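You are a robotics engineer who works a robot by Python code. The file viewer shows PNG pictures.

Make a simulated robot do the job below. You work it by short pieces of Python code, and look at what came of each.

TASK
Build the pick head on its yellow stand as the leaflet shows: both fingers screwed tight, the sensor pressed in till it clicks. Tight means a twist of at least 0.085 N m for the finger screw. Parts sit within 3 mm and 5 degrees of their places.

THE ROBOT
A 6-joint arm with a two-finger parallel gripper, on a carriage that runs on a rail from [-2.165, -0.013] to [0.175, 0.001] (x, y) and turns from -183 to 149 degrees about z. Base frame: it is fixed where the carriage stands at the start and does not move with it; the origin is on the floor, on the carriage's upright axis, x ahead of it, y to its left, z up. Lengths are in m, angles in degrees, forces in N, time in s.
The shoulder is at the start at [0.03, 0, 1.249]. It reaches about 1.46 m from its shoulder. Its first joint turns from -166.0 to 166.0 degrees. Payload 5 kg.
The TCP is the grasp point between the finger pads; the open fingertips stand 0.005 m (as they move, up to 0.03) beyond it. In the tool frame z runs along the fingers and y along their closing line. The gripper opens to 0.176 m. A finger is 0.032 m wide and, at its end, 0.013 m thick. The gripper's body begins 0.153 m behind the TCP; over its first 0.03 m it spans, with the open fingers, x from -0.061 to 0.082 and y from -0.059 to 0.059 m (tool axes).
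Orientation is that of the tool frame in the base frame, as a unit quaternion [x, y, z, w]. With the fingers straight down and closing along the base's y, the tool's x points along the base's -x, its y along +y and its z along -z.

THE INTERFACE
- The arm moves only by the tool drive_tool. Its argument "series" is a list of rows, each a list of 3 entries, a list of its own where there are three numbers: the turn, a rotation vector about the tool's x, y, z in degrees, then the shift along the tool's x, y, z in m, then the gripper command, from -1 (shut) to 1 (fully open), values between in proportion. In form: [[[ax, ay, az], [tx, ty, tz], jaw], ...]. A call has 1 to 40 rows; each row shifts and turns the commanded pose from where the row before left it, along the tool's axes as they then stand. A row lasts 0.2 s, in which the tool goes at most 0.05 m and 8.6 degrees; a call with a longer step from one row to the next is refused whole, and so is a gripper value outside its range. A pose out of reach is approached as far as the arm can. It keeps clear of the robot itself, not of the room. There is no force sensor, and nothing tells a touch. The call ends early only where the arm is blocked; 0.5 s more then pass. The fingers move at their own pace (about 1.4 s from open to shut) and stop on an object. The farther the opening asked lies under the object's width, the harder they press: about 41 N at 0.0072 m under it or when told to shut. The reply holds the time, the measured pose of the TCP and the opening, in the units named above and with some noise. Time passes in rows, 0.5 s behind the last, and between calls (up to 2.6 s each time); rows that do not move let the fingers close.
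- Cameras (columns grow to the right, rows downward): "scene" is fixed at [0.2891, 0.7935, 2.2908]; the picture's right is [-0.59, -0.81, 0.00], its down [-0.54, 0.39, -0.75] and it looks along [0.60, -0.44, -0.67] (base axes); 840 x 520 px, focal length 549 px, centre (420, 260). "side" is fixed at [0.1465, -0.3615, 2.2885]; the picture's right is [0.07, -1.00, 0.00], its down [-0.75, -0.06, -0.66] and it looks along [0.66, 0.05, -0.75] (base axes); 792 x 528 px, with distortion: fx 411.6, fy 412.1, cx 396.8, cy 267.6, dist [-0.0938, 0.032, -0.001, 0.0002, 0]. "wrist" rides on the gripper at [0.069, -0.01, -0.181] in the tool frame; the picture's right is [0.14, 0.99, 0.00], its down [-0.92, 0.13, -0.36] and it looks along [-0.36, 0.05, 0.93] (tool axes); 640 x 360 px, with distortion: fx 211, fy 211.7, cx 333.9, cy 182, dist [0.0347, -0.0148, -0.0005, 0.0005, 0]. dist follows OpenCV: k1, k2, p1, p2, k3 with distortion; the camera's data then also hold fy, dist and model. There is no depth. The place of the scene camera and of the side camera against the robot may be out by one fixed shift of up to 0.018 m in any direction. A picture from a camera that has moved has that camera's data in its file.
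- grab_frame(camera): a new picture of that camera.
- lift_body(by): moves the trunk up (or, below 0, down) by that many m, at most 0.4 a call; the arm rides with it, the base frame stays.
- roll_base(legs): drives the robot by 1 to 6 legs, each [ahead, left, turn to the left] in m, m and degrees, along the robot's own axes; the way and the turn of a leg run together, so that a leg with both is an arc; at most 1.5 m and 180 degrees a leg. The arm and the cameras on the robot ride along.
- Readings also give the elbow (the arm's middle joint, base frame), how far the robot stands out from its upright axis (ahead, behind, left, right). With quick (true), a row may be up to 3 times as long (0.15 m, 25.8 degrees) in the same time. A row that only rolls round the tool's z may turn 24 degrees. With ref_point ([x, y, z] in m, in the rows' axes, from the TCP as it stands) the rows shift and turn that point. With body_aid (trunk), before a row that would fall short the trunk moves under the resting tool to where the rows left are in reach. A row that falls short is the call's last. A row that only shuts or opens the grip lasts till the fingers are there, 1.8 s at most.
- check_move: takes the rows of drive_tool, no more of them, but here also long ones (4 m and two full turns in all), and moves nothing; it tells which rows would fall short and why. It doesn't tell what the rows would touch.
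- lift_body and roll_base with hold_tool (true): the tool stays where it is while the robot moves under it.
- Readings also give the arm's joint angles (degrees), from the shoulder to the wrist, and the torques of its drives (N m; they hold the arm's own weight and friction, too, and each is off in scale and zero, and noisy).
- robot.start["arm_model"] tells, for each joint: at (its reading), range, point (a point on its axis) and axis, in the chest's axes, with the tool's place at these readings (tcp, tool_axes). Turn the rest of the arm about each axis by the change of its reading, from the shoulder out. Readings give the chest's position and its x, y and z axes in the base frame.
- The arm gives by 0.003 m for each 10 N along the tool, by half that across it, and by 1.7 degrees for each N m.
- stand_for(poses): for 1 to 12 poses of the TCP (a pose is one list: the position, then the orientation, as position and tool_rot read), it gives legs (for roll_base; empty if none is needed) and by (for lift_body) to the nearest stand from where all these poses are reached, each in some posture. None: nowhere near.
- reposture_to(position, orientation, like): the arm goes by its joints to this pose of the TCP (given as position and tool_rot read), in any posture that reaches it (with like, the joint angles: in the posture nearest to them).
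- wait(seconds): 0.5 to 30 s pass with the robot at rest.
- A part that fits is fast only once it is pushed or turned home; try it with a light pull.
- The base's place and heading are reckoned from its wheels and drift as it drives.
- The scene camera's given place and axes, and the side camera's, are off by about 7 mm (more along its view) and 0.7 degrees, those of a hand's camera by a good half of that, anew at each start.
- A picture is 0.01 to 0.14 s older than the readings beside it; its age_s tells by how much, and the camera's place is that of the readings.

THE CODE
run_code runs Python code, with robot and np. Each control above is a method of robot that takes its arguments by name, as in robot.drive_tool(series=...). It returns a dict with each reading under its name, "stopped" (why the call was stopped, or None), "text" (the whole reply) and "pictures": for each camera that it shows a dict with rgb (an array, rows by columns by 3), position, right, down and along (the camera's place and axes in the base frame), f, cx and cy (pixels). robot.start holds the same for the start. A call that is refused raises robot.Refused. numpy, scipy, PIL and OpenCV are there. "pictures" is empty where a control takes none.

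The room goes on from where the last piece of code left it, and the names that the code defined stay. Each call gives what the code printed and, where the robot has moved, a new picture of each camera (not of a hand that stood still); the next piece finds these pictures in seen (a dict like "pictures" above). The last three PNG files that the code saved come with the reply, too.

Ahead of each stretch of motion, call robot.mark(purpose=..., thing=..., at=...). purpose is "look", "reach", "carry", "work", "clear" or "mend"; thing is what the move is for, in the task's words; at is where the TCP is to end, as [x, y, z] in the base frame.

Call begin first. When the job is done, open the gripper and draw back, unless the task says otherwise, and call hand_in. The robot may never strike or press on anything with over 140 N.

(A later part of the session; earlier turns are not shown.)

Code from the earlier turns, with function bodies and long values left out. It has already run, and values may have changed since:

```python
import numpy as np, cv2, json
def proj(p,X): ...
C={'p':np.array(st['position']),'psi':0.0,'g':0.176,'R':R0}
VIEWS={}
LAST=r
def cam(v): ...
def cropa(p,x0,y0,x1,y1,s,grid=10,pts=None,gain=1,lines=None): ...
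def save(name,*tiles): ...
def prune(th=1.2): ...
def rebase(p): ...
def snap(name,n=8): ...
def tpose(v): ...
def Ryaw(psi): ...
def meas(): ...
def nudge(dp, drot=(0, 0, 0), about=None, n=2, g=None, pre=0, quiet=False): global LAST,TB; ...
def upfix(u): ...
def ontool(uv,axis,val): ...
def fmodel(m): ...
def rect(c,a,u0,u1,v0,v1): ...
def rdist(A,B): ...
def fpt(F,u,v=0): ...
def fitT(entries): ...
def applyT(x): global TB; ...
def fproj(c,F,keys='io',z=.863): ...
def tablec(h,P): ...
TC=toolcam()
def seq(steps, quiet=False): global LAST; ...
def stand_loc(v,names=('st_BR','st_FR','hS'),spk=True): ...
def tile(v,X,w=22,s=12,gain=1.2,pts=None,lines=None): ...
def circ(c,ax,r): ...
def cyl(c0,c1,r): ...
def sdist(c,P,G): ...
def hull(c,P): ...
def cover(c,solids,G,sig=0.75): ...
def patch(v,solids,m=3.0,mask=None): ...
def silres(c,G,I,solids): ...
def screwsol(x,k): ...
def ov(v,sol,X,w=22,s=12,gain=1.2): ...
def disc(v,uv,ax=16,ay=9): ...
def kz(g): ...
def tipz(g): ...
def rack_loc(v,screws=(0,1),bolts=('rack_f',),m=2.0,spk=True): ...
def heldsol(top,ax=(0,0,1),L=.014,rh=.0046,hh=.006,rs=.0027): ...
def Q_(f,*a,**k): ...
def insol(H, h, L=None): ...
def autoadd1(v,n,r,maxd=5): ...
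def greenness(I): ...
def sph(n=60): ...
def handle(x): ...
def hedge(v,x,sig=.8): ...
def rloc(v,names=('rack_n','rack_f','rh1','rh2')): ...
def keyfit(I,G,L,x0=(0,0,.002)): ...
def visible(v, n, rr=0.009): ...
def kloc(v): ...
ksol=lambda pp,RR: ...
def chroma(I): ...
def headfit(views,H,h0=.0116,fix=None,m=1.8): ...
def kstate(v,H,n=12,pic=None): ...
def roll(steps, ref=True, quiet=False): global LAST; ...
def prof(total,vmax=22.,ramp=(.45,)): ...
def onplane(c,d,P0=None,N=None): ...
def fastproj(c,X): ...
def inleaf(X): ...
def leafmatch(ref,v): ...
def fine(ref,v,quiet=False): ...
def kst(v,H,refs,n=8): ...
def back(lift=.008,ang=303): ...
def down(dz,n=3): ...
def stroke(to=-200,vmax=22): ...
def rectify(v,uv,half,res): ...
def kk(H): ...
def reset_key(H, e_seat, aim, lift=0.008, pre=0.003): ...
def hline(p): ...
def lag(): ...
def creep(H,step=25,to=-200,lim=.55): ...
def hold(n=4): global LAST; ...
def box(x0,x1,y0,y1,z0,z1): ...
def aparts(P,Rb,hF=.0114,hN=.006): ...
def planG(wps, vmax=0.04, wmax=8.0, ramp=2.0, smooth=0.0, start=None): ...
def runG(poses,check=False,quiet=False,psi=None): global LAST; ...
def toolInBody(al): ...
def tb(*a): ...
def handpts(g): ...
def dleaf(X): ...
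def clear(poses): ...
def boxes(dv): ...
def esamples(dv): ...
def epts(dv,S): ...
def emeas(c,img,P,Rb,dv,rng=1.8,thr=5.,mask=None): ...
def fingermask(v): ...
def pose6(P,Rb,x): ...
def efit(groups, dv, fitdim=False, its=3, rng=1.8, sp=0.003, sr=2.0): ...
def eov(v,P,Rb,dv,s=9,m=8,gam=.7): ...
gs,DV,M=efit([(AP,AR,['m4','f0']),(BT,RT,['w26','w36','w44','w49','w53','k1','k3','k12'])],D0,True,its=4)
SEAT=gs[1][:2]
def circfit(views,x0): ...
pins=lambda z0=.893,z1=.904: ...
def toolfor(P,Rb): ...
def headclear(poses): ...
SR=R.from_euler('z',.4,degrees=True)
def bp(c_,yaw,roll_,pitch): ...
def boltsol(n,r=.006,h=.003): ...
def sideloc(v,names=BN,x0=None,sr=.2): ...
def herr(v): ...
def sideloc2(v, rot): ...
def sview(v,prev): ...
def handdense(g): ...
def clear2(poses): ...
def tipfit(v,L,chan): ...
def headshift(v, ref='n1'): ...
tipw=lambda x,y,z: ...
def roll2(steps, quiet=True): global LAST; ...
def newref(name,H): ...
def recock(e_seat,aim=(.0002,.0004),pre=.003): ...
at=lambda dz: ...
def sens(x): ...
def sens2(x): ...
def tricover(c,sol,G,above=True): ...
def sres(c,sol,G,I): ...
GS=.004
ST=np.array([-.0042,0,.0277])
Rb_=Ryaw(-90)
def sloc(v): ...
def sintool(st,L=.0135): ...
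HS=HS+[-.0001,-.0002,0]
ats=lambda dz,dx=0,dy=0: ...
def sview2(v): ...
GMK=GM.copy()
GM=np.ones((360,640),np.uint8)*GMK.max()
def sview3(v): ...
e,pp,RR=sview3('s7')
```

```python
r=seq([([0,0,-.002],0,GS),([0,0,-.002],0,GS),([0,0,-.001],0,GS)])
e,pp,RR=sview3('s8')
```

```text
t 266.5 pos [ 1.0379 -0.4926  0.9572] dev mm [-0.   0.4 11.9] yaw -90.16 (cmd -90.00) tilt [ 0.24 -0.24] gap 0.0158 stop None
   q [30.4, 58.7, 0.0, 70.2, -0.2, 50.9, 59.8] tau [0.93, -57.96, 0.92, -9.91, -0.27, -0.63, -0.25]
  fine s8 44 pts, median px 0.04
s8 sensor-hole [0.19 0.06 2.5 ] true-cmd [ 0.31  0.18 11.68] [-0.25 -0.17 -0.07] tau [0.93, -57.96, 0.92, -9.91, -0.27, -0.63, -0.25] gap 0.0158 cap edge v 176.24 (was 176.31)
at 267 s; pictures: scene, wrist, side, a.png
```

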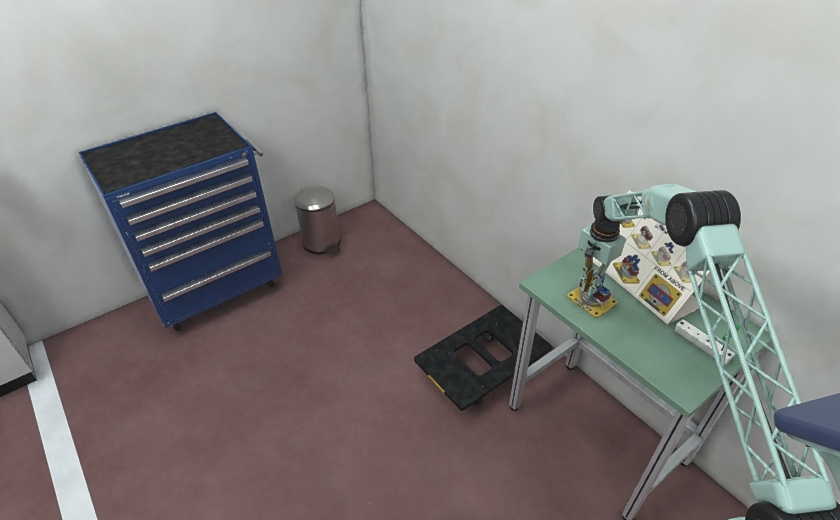

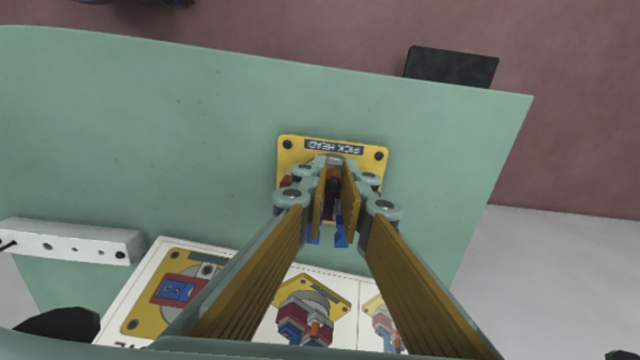

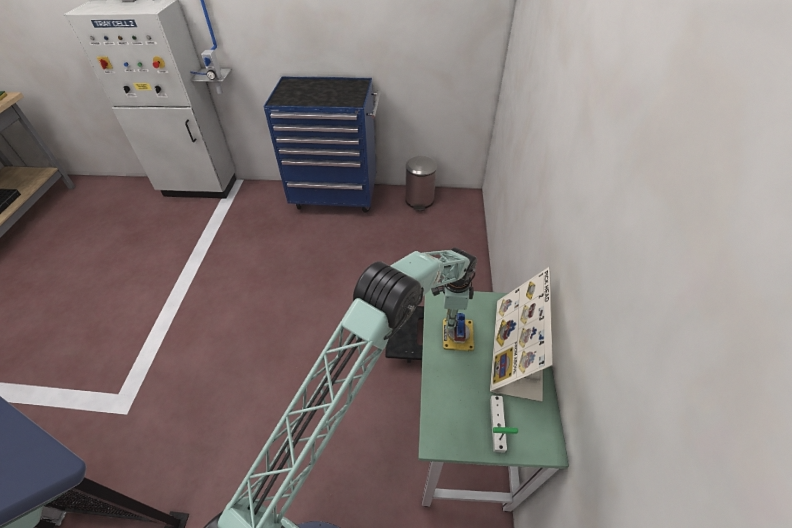

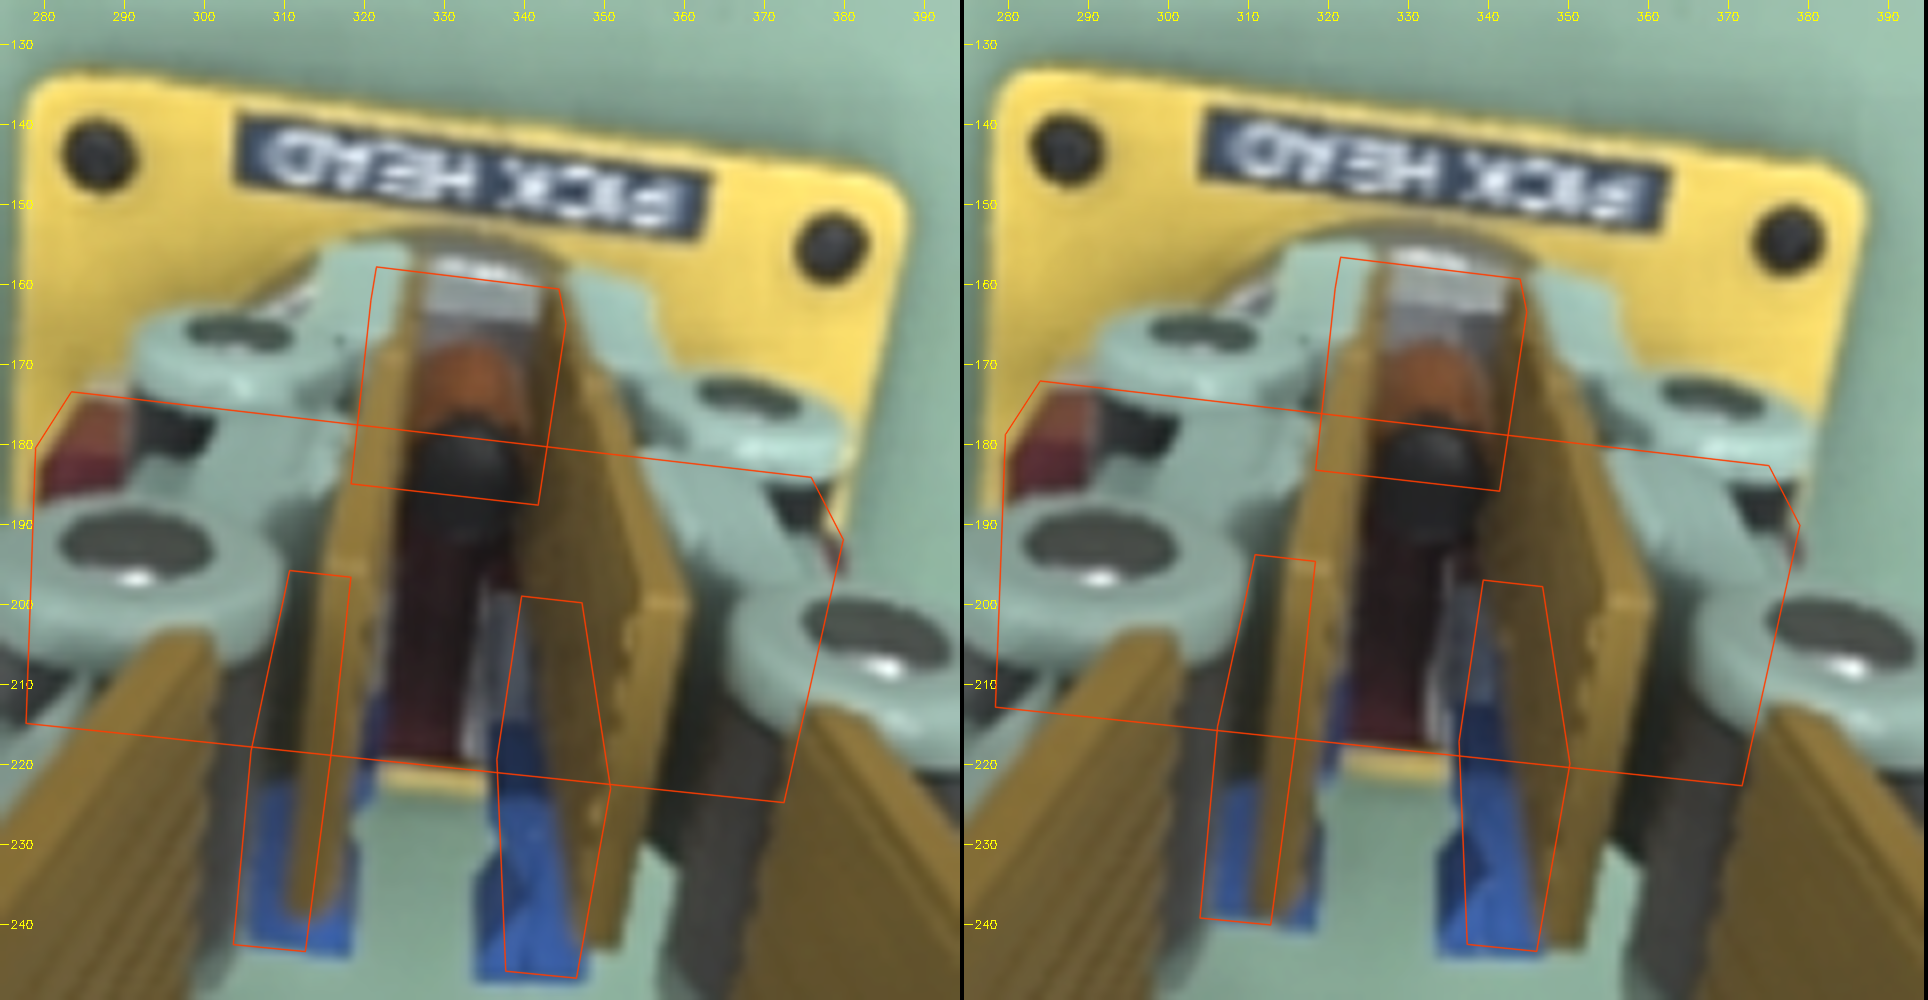

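```python
r=seq([([0,0,-.002],0,GS),([0,0,-.002],0,GS),([0,0,-.0015],0,GS)])
e,pp,RR=sview3('s9')
```

```text
t 267.4 pos [ 1.0385 -0.4919  0.9533] dev mm [ 0.6  1.1 13.5] yaw -90.16 (cmd -90.00) tilt [ 0.08 -0.08] gap 0.0158 stop None
   q [30.5, 58.9, 0.0, 70.2, 0.0, 50.8, 59.6] tau [3.15, -52.23, 1.48, -7.14, -0.96, -0.82, 0.09]
  fine s9 42 pts, median px 0.07
s9 sensor-hole [ 0.34  0.6  -0.43] true-cmd [ 0.45  0.65 14.26] [-0.09 -0.19 -0.1 ] tau [3.15, -52.23, 1.48, -7.14, -0.96, -0.82, 0.09] gap 0.0158 cap edge v 176.39 (was 176.31)
at 267 s; pictures: scene, wrist, side, a.png
```

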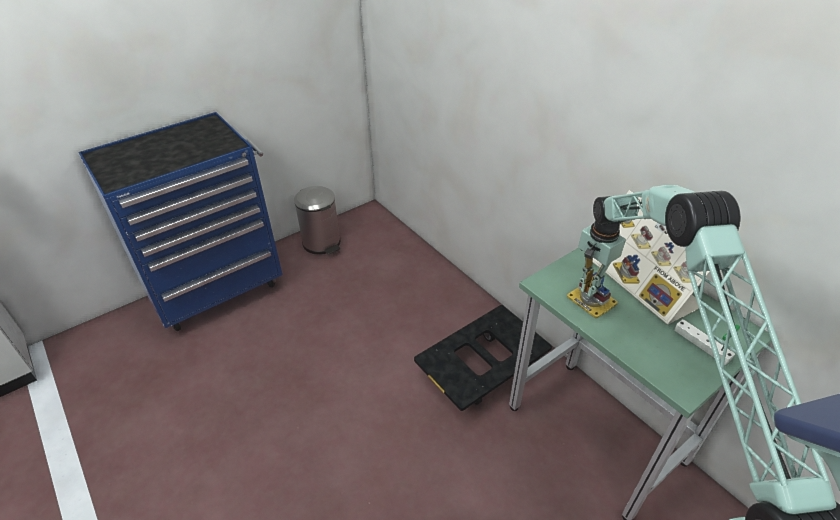

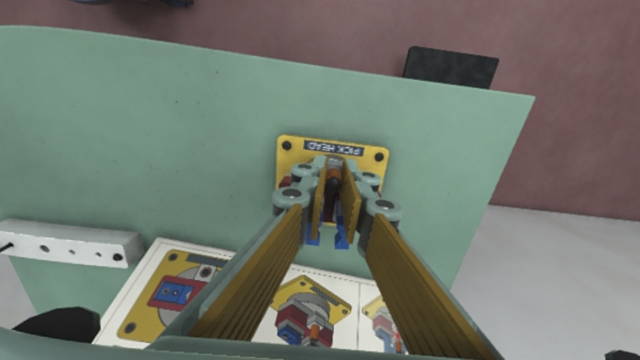

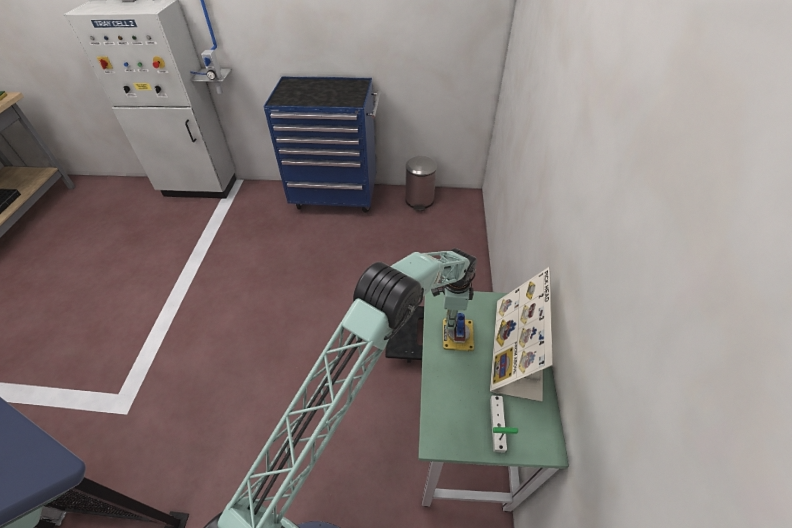

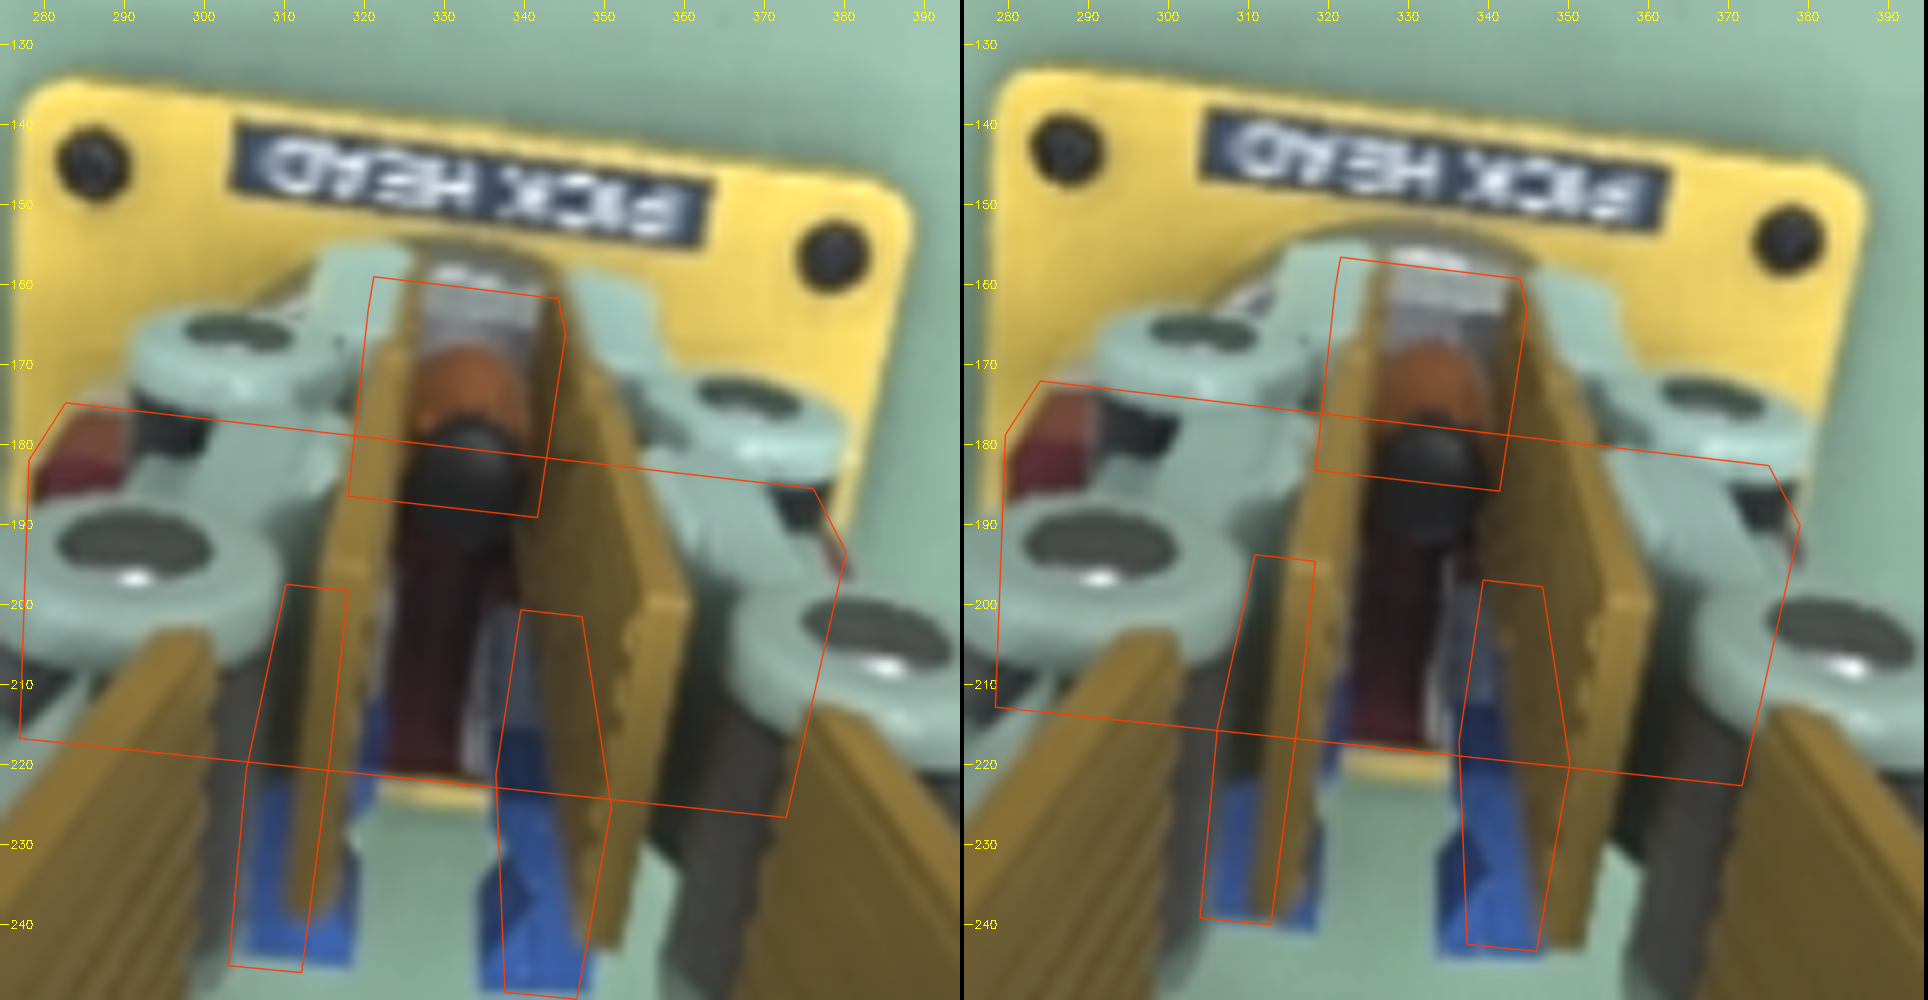

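```python
r=seq([([0,0,-.0013],0,GS),([0,0,-.0012],0,GS)])
e,pp,RR=sview3('s10')
```

```text
t 267.9 pos [ 1.0377 -0.4924  0.9523] dev mm [-0.2  0.6 15. ] yaw -90.16 (cmd -90.00) tilt [ 0.08 -0.08] gap 0.0158 stop None
   q [30.5, 59.0, 0.0, 70.1, 0.0, 50.8, 59.6] tau [4.58, -49.0, 1.9, -6.91, -0.96, -0.95, -0.17]
  fine s10 37 pts, median px 0.07
s10 sensor-hole [ 0.22  0.47 -1.58] true-cmd [ 0.37  0.53 15.61] [-0.12 -0.12 -0.1 ] tau [4.58, -49.0, 1.9, -6.91, -0.96, -0.95, -0.17] gap 0.0158 cap edge v 176.66 (was 176.31)
at 268 s; pictures: scene, wrist, side, a.png
```

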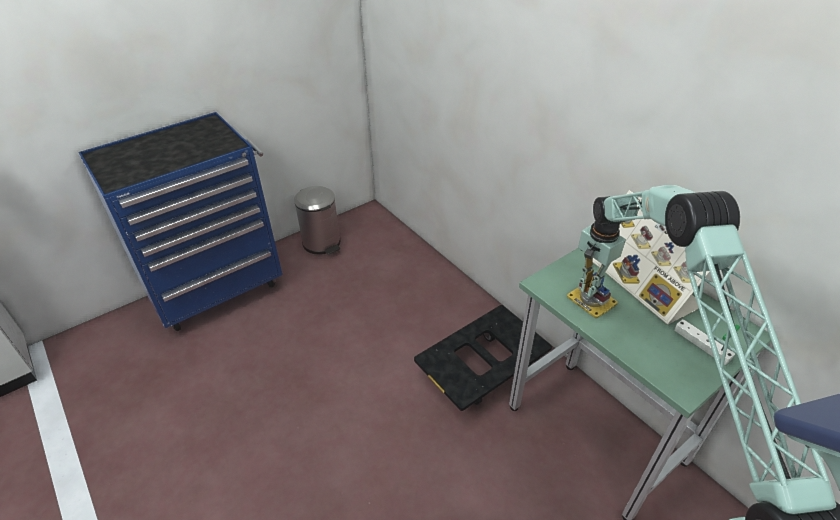

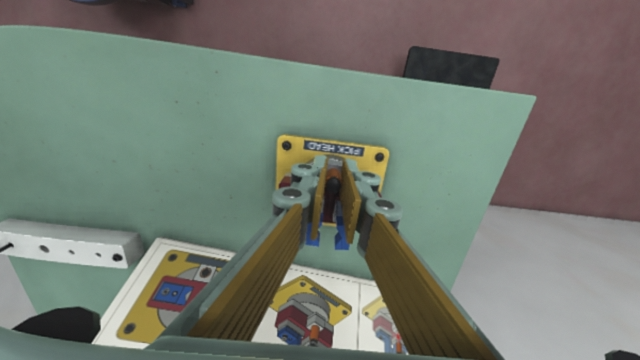

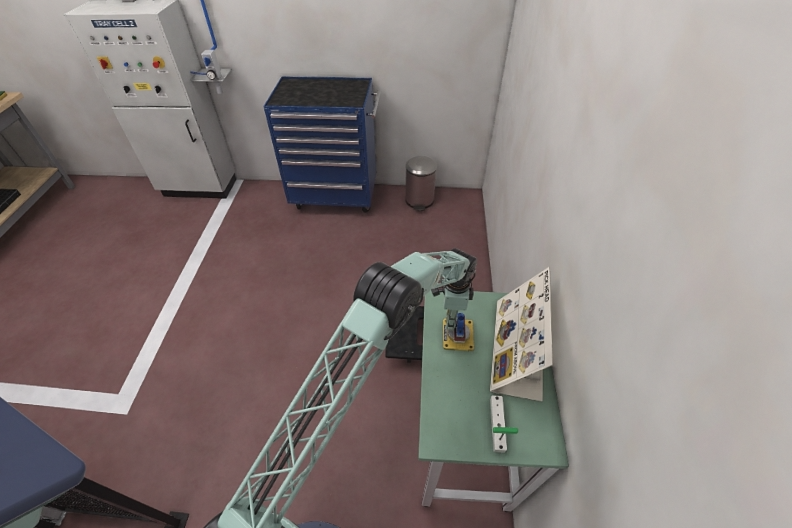

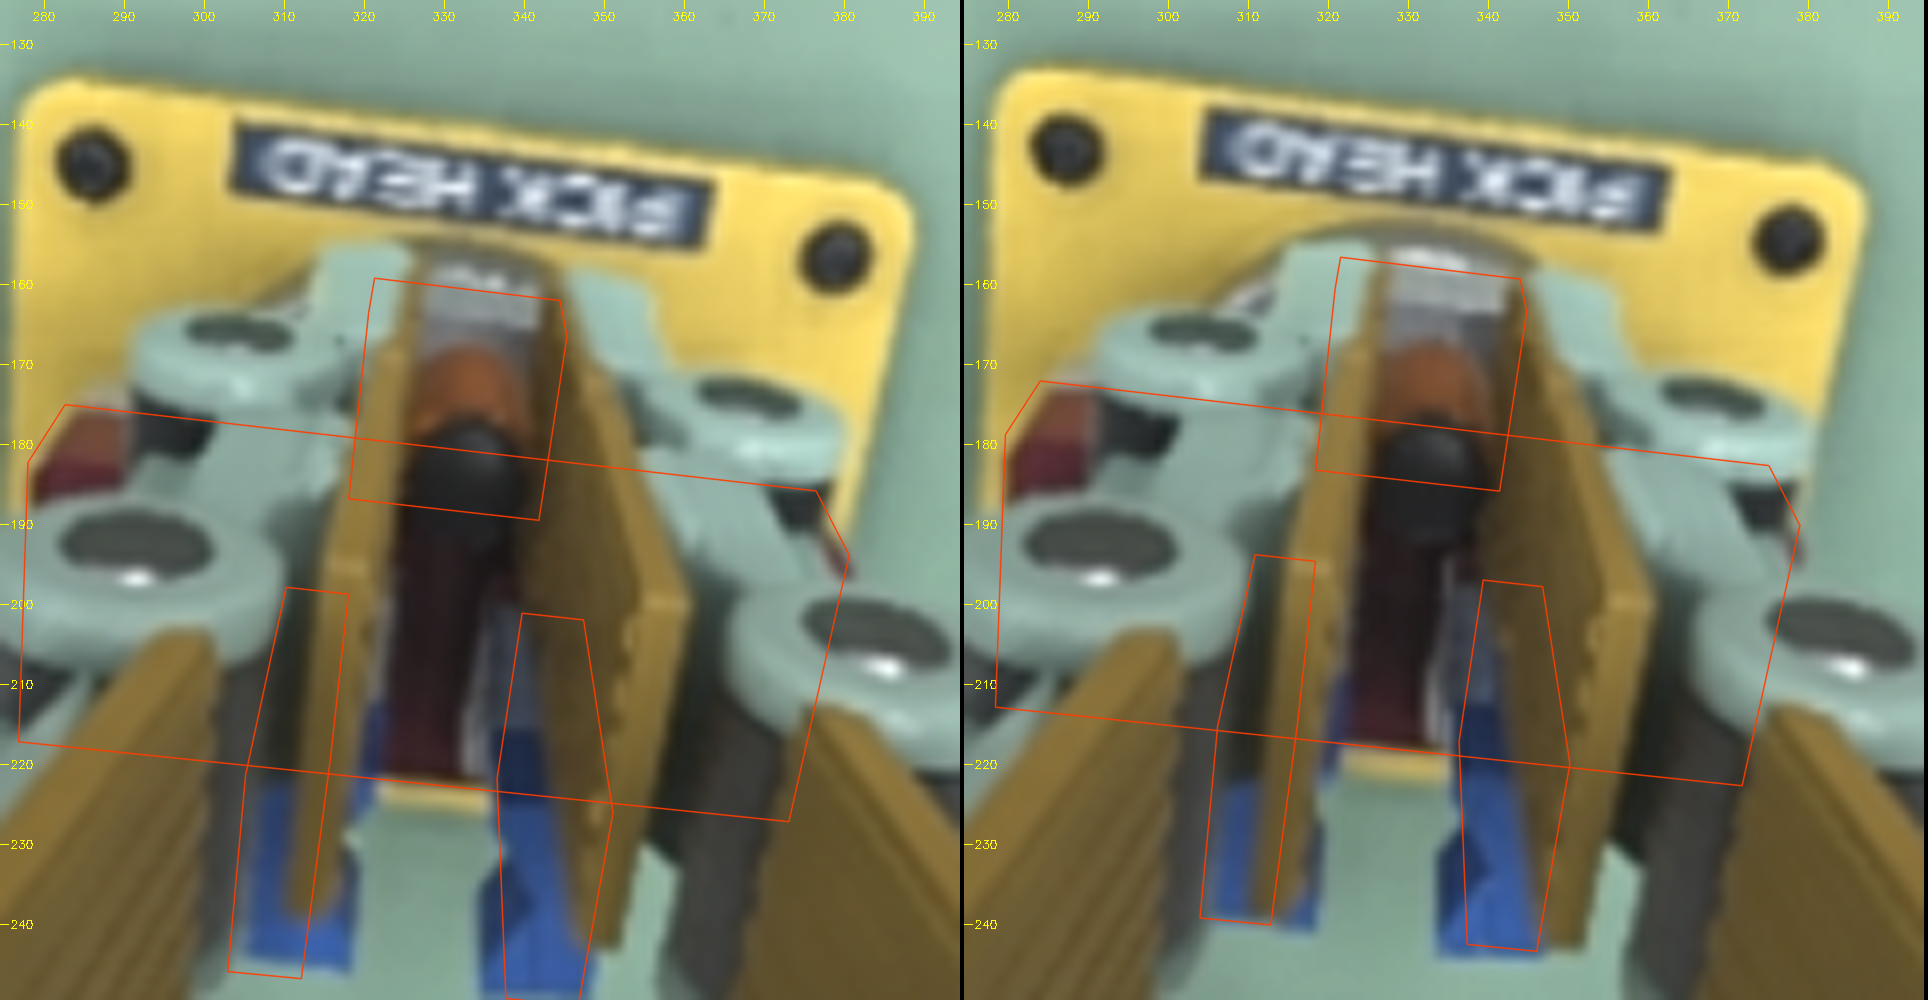

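```python
vs=['s6','s7','s8','s9','s10']
def prof_(v,u0,u1,v0,v1,slope=.12):
    us=np.linspace(u0,u1,13); vv=np.arange(v0,v1,.05); U,V=np.meshgrid(us,vv); V=V+(U-333)*slope
    return vv,cv2.remap(VIEWS[v]['f32'],U.astype(np.float32),V.astype(np.float32),cv2.INTER_CUBIC).mean(1)
def edgeat(vv,w,c0,h=1.6):
    for i in range(3):
        g=np.abs(np.gradient(w)); m=np.abs(vv-c0)<h; q=np.clip(g-.4*g[m].max(),0,None)*m; c0=(q*vv).sum()/q.sum()
    return c0
tiles=[]
for v in vs:
    vv,P=prof_(v,330.5,335,155,200); pp,RR=tpose(v); c=cam(v)
    ob=edgeat(vv,P[:,0]-P[:,2],167.5,2); cap=edgeat(vv,P[:,0]-P[:,2],176.4,2); br=edgeat(vv,P[:,2],{'s6':162.8,'s7':164.2,'s8':164.2}.get(v,165),1.3)
    v2,P2=prof_(v,325,331,212,228); back_=edgeat(v2,P2[:,1],{'s6':219,'s7':221,'s8':221}.get(v,222.5),2)
    v3,P3=prof_(v,337,344,238,254); tip=edgeat(v3,P3[:,1],{'s6':243,'s7':246,'s8':246}.get(v,247.5),2.5)
    o=SEAT[0]+[-.0006,.0005,-.001]; pv=lambda X:(lambda u:u[1]-(u[0]-333)*.12)(proj(c,o+np.array(X)))
    print(v,'hand z %.2f | orange bottom %.2f cap %.2f bracket edge %.2f diff %.2f | vs stand: bracket %.2f back edge %.2f tips %.2f'%((pp+RR.apply(ST)-HS)[2]*1e3,ob,cap,br,ob-br,br-pv([0,.0463,.0354]),back_-pv([0,-.0208,.0354]),tip-pv([.012,-.0123,.0897])))
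    tiles.append(cropa(VIEWS[v],322,153,346,197,15,gain=1.6))
save('a.png',*tiles)
for nm,X in(('orange',ST+[.008,0,0]),('cap',ST+[.007,0,-.0234])): print(nm,'px per mm up',(proj(TC,X-[0,0,.001])-proj(TC,X))[1])
c=cam('s9')
for nm,X in(('bracket',[0,.0463,.0354]),('back',[0,-.0208,.0354]),('tips',[.012,-.0123,.0897])):
    X=o+np.array(X); print(nm,'px per mm up',(proj(c,X+[0,0,.001])-proj(c,X))[1].round(2),'per mm +y',(proj(c,X+[0,.001,0])-proj(c,X))[1].round(2))
```

```text
s6 hand z 6.68 | orange bottom 167.58 cap 176.16 bracket edge 162.67 diff 4.92 | vs stand: bracket 0.64 back edge 0.12 tips 1.24
s7 hand z 2.63 | orange bottom 167.58 cap 176.18 bracket edge 163.81 diff 3.77 | vs stand: bracket 0.57 back edge 0.23 tips 1.41
s8 hand z 2.50 | orange bottom 167.49 cap 176.05 bracket edge 163.98 diff 3.52 | vs stand: bracket 0.54 back edge 0.11 tips 1.09
s9 hand z -0.43 | orange bottom 167.98 cap 176.17 bracket edge 164.45 diff 3.52 | vs stand: bracket -0.33 back edge -0.09 tips -0.40
s10 hand z -1.58 | orange bottom 168.00 cap 176.42 bracket edge 164.54 diff 3.46 | vs stand: bracket -0.45 back edge -0.05 tips -0.42
orange px per mm up 0.2941824762291674
cap px per mm up 0.36788288239924327
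bracket px per mm up 0.29 per mm +y -0.95
back px per mm up 0.49 per mm +y -0.76
tips px per mm up 0.77 per mm +y -0.94
at 268 s; pictures: a.png
```

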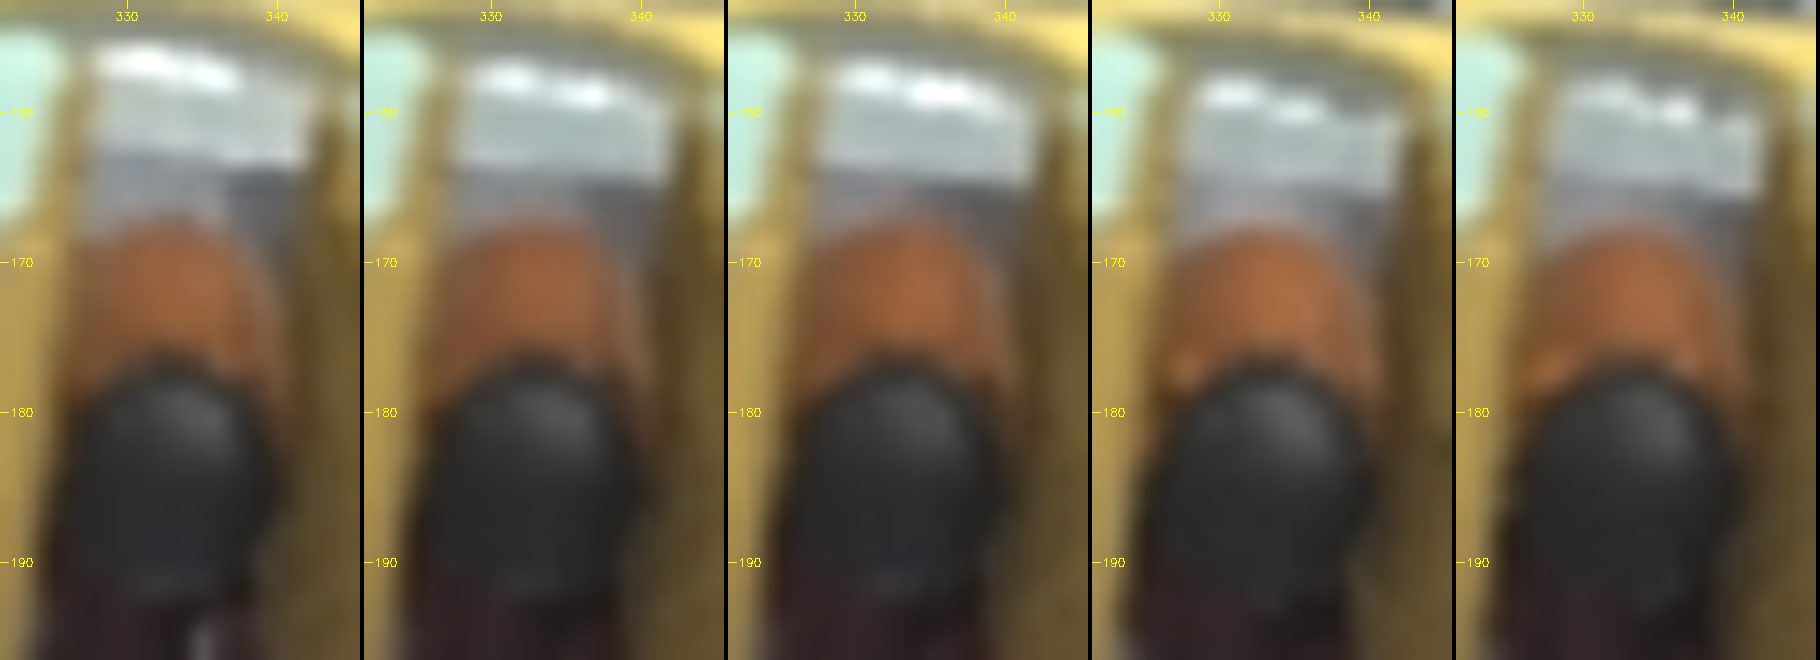

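```python
def rel(v,b0=164.4,k0=222,t0=247):
    vv,P=prof_(v,330.5,335,155,200); pp,RR=tpose(v); c=cam(v)
    ob=edgeat(vv,P[:,0]-P[:,2],167.8,2); cap=edgeat(vv,P[:,0]-P[:,2],176.8,2); br=edgeat(vv,P[:,2],b0,1.3)
    v2,P2=prof_(v,325,331,212,230); back_=edgeat(v2,P2[:,1],k0,2); v3,P3=prof_(v,337,344,238,256); tip=edgeat(v3,P3[:,1],t0,2.5)
    o=SEAT[0]+[-.0006,.0005,-.001]; pv=lambda X:(lambda u:u[1]-(u[0]-333)*.12)(proj(c,o+np.array(X)))
    print(v,'hand z %.2f | orange bottom %.2f cap %.2f bracket edge %.2f diff %.2f back %.2f tips %.2f | vs stand: bracket %.2f back edge %.2f tips %.2f'%((pp+RR.apply(ST)-HS)[2]*1e3,ob,cap,br,ob-br,back_,tip,br-pv([0,.0463,.0354]),back_-pv([0,-.0208,.0354]),tip-pv([.012,-.0123,.0897])))
r=seq([([0,0,.005],0,GS),([0,0,.005],0,GS),([0,0,.0035],0,GS)]); e,pp,RR=sview3('s11'); rel('s11',165,222.5,248.5)
r=seq([([0,0,.002],0,GS),([0,0,.002],0,GS)]); e,pp,RR=sview3('s12'); rel('s12',164.5,222,247.5)
save('b.png',*[cropa(VIEWS[v],322,153,346,197,15,gain=1.6) for v in('s8','s10','s11','s12')])
```

```text
t 268.7 pos [ 1.0378 -0.4927  0.9525] dev mm [-0.1  0.3  1.7] yaw -90.16 (cmd -90.00) tilt [0.08 0.08] gap 0.0158 stop None
   q [30.5, 58.9, 0.0, 70.1, 0.2, 51.0, 59.4] tau [-0.91, -74.57, 2.27, -13.69, -0.35, 0.23, 0.02]
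  fine s11 38 pts, median px 0.06
s11 sensor-hole [ 0.28  0.31 -1.38] true-cmd [0.47 0.25 2.33] [ 0.12 -0.03 -0.11] tau [-0.91, -74.57, 2.27, -13.69, -0.35, 0.23, 0.02] gap 0.0158 cap edge v 176.64 (was 176.31)
s11 hand z -1.38 | orange bottom 168.01 cap 176.42 bracket edge 164.53 diff 3.48 back 223.06 tips 248.46 | vs stand: bracket -0.22 back edge 0.07 tips -0.01
t 269.4 pos [ 1.0371 -0.4935  0.9553] dev mm [-0.8 -0.5  0.5] yaw -90.00 (cmd -90.00) tilt [0.08 0.08] gap 0.0158 stop None
   q [30.6, 58.7, 0.0, 70.2, 0.2, 51.0, 59.3] tau [-0.01, -79.08, 2.23, -15.74, -0.01, 1.11, 0.2]
  fine s12 41 pts, median px 0.06
s12 sensor-hole [-0.12 -0.44 -0.52] true-cmd [ 0.03 -0.5  -0.82] [ 0.12 -0.09 -0.01] tau [-0.01, -79.08, 2.23, -15.74, -0.01, 1.11, 0.2] gap 0.0158 cap edge v 177.61 (was 176.31)
s12 hand z -0.52 | orange bottom 168.03 cap 177.43 bracket edge 164.59 diff 3.44 back 222.04 tips 248.67 | vs stand: bracket 0.80 back edge 0.06 tips 1.56
at 269 s; pictures: scene, wrist, side, a.png, b.png
```

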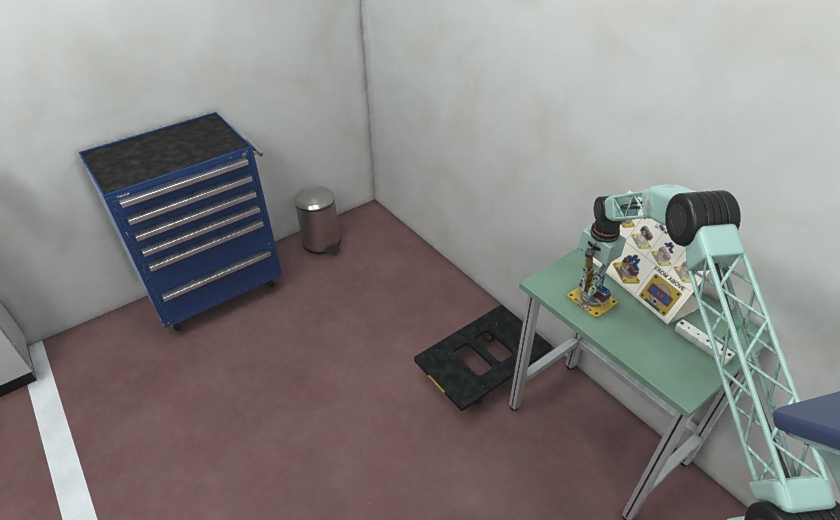

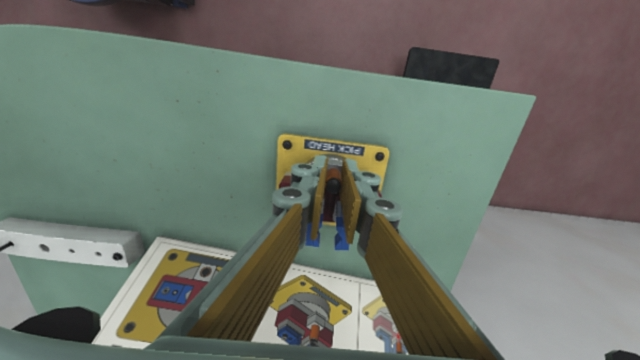

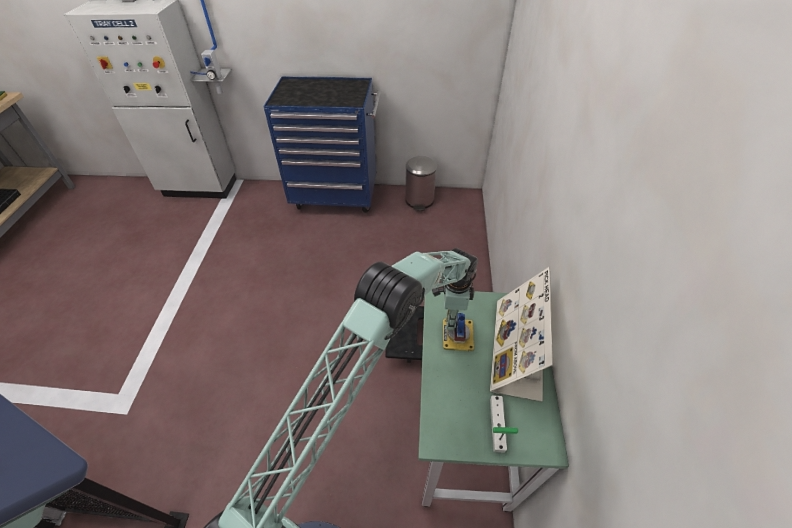

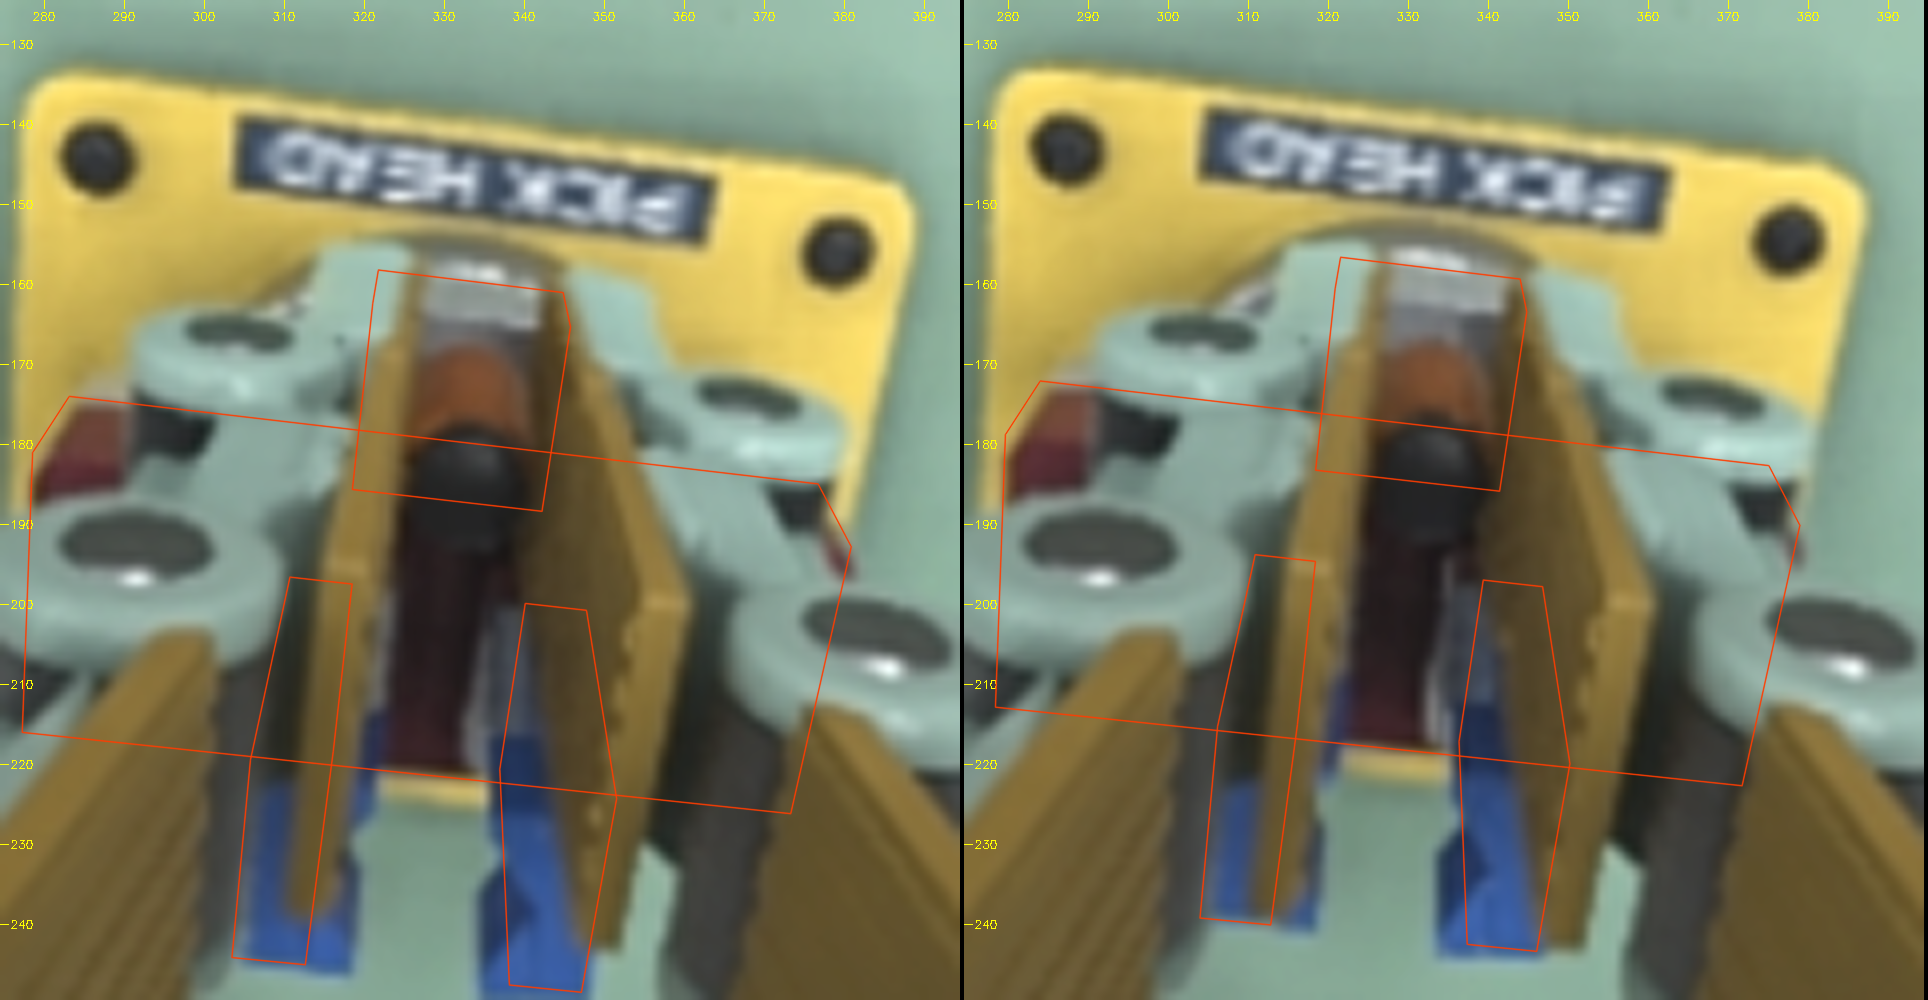

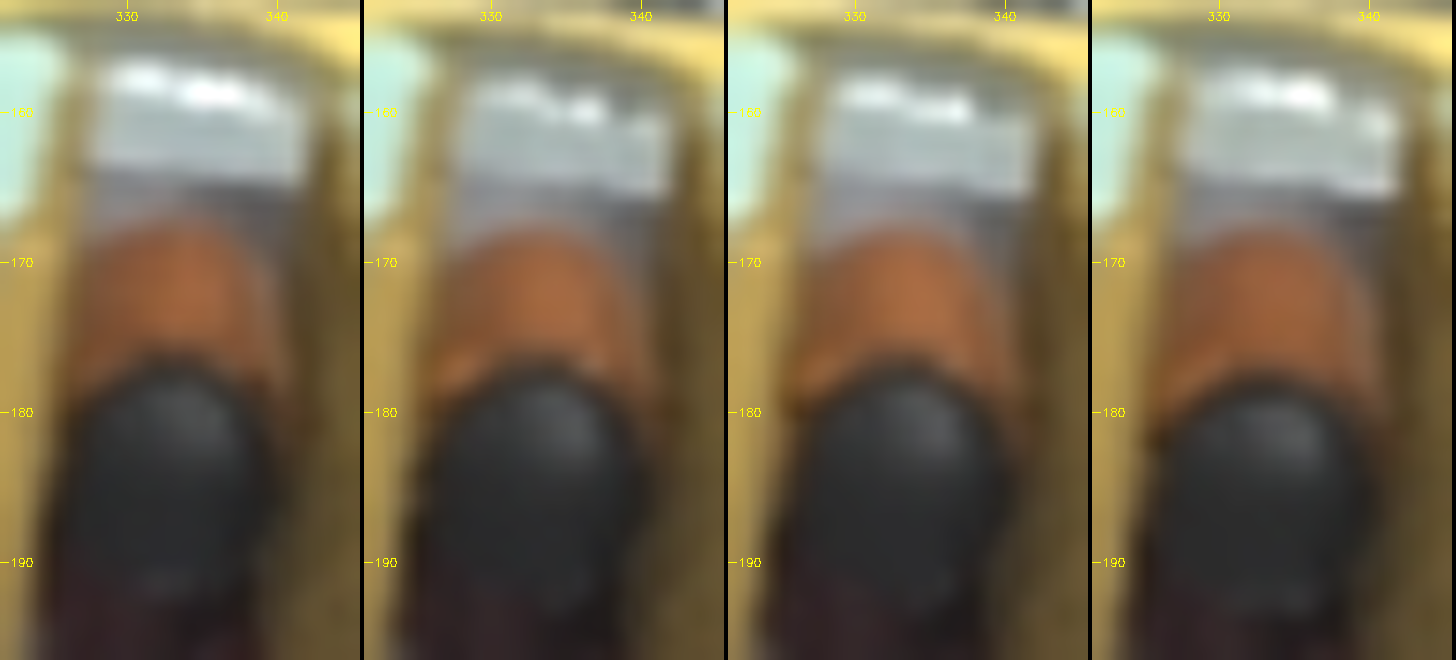

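```python
r=seq([([0,0,.0013],0,GS),([0,0,.0012],0,GS)]); e,pp,RR=sview3('s13'); rel('s13',164.5,222,248.5)
save('b.png',*[cropa(VIEWS[v],322,153,346,197,15,gain=1.6) for v in('s8','s11','s12','s13')])
```

```text
t 270.2 pos [ 1.0389 -0.4932  0.9591] dev mm [ 1.  -0.2  1.8] yaw -90.08 (cmd -90.00) tilt [ 0.16 -0.  ] gap 0.0158 stop None
   q [30.5, 58.5, 0.0, 70.1, 0.0, 51.3, 59.6] tau [-1.51, -74.92, 2.03, -14.86, 0.07, 0.83, -0.11]
  fine s13 39 pts, median px 0.05
s13 sensor-hole [ 0.23 -0.47  5.31] true-cmd [ 0.42 -0.44  2.51] [-0.06 -0.05 -0.1 ] tau [-1.51, -74.92, 2.03, -14.86, 0.07, 0.83, -0.11] gap 0.0158 cap edge v 178.74 (was 176.31)
s13 hand z 5.31 | orange bottom 167.99 cap 178.57 bracket edge 162.59 diff 5.40 back 219.08 tips 249.69 | vs stand: bracket 0.43 back edge -0.05 tips 6.83
at 270 s; pictures: scene, wrist, side, a.png, b.png
```

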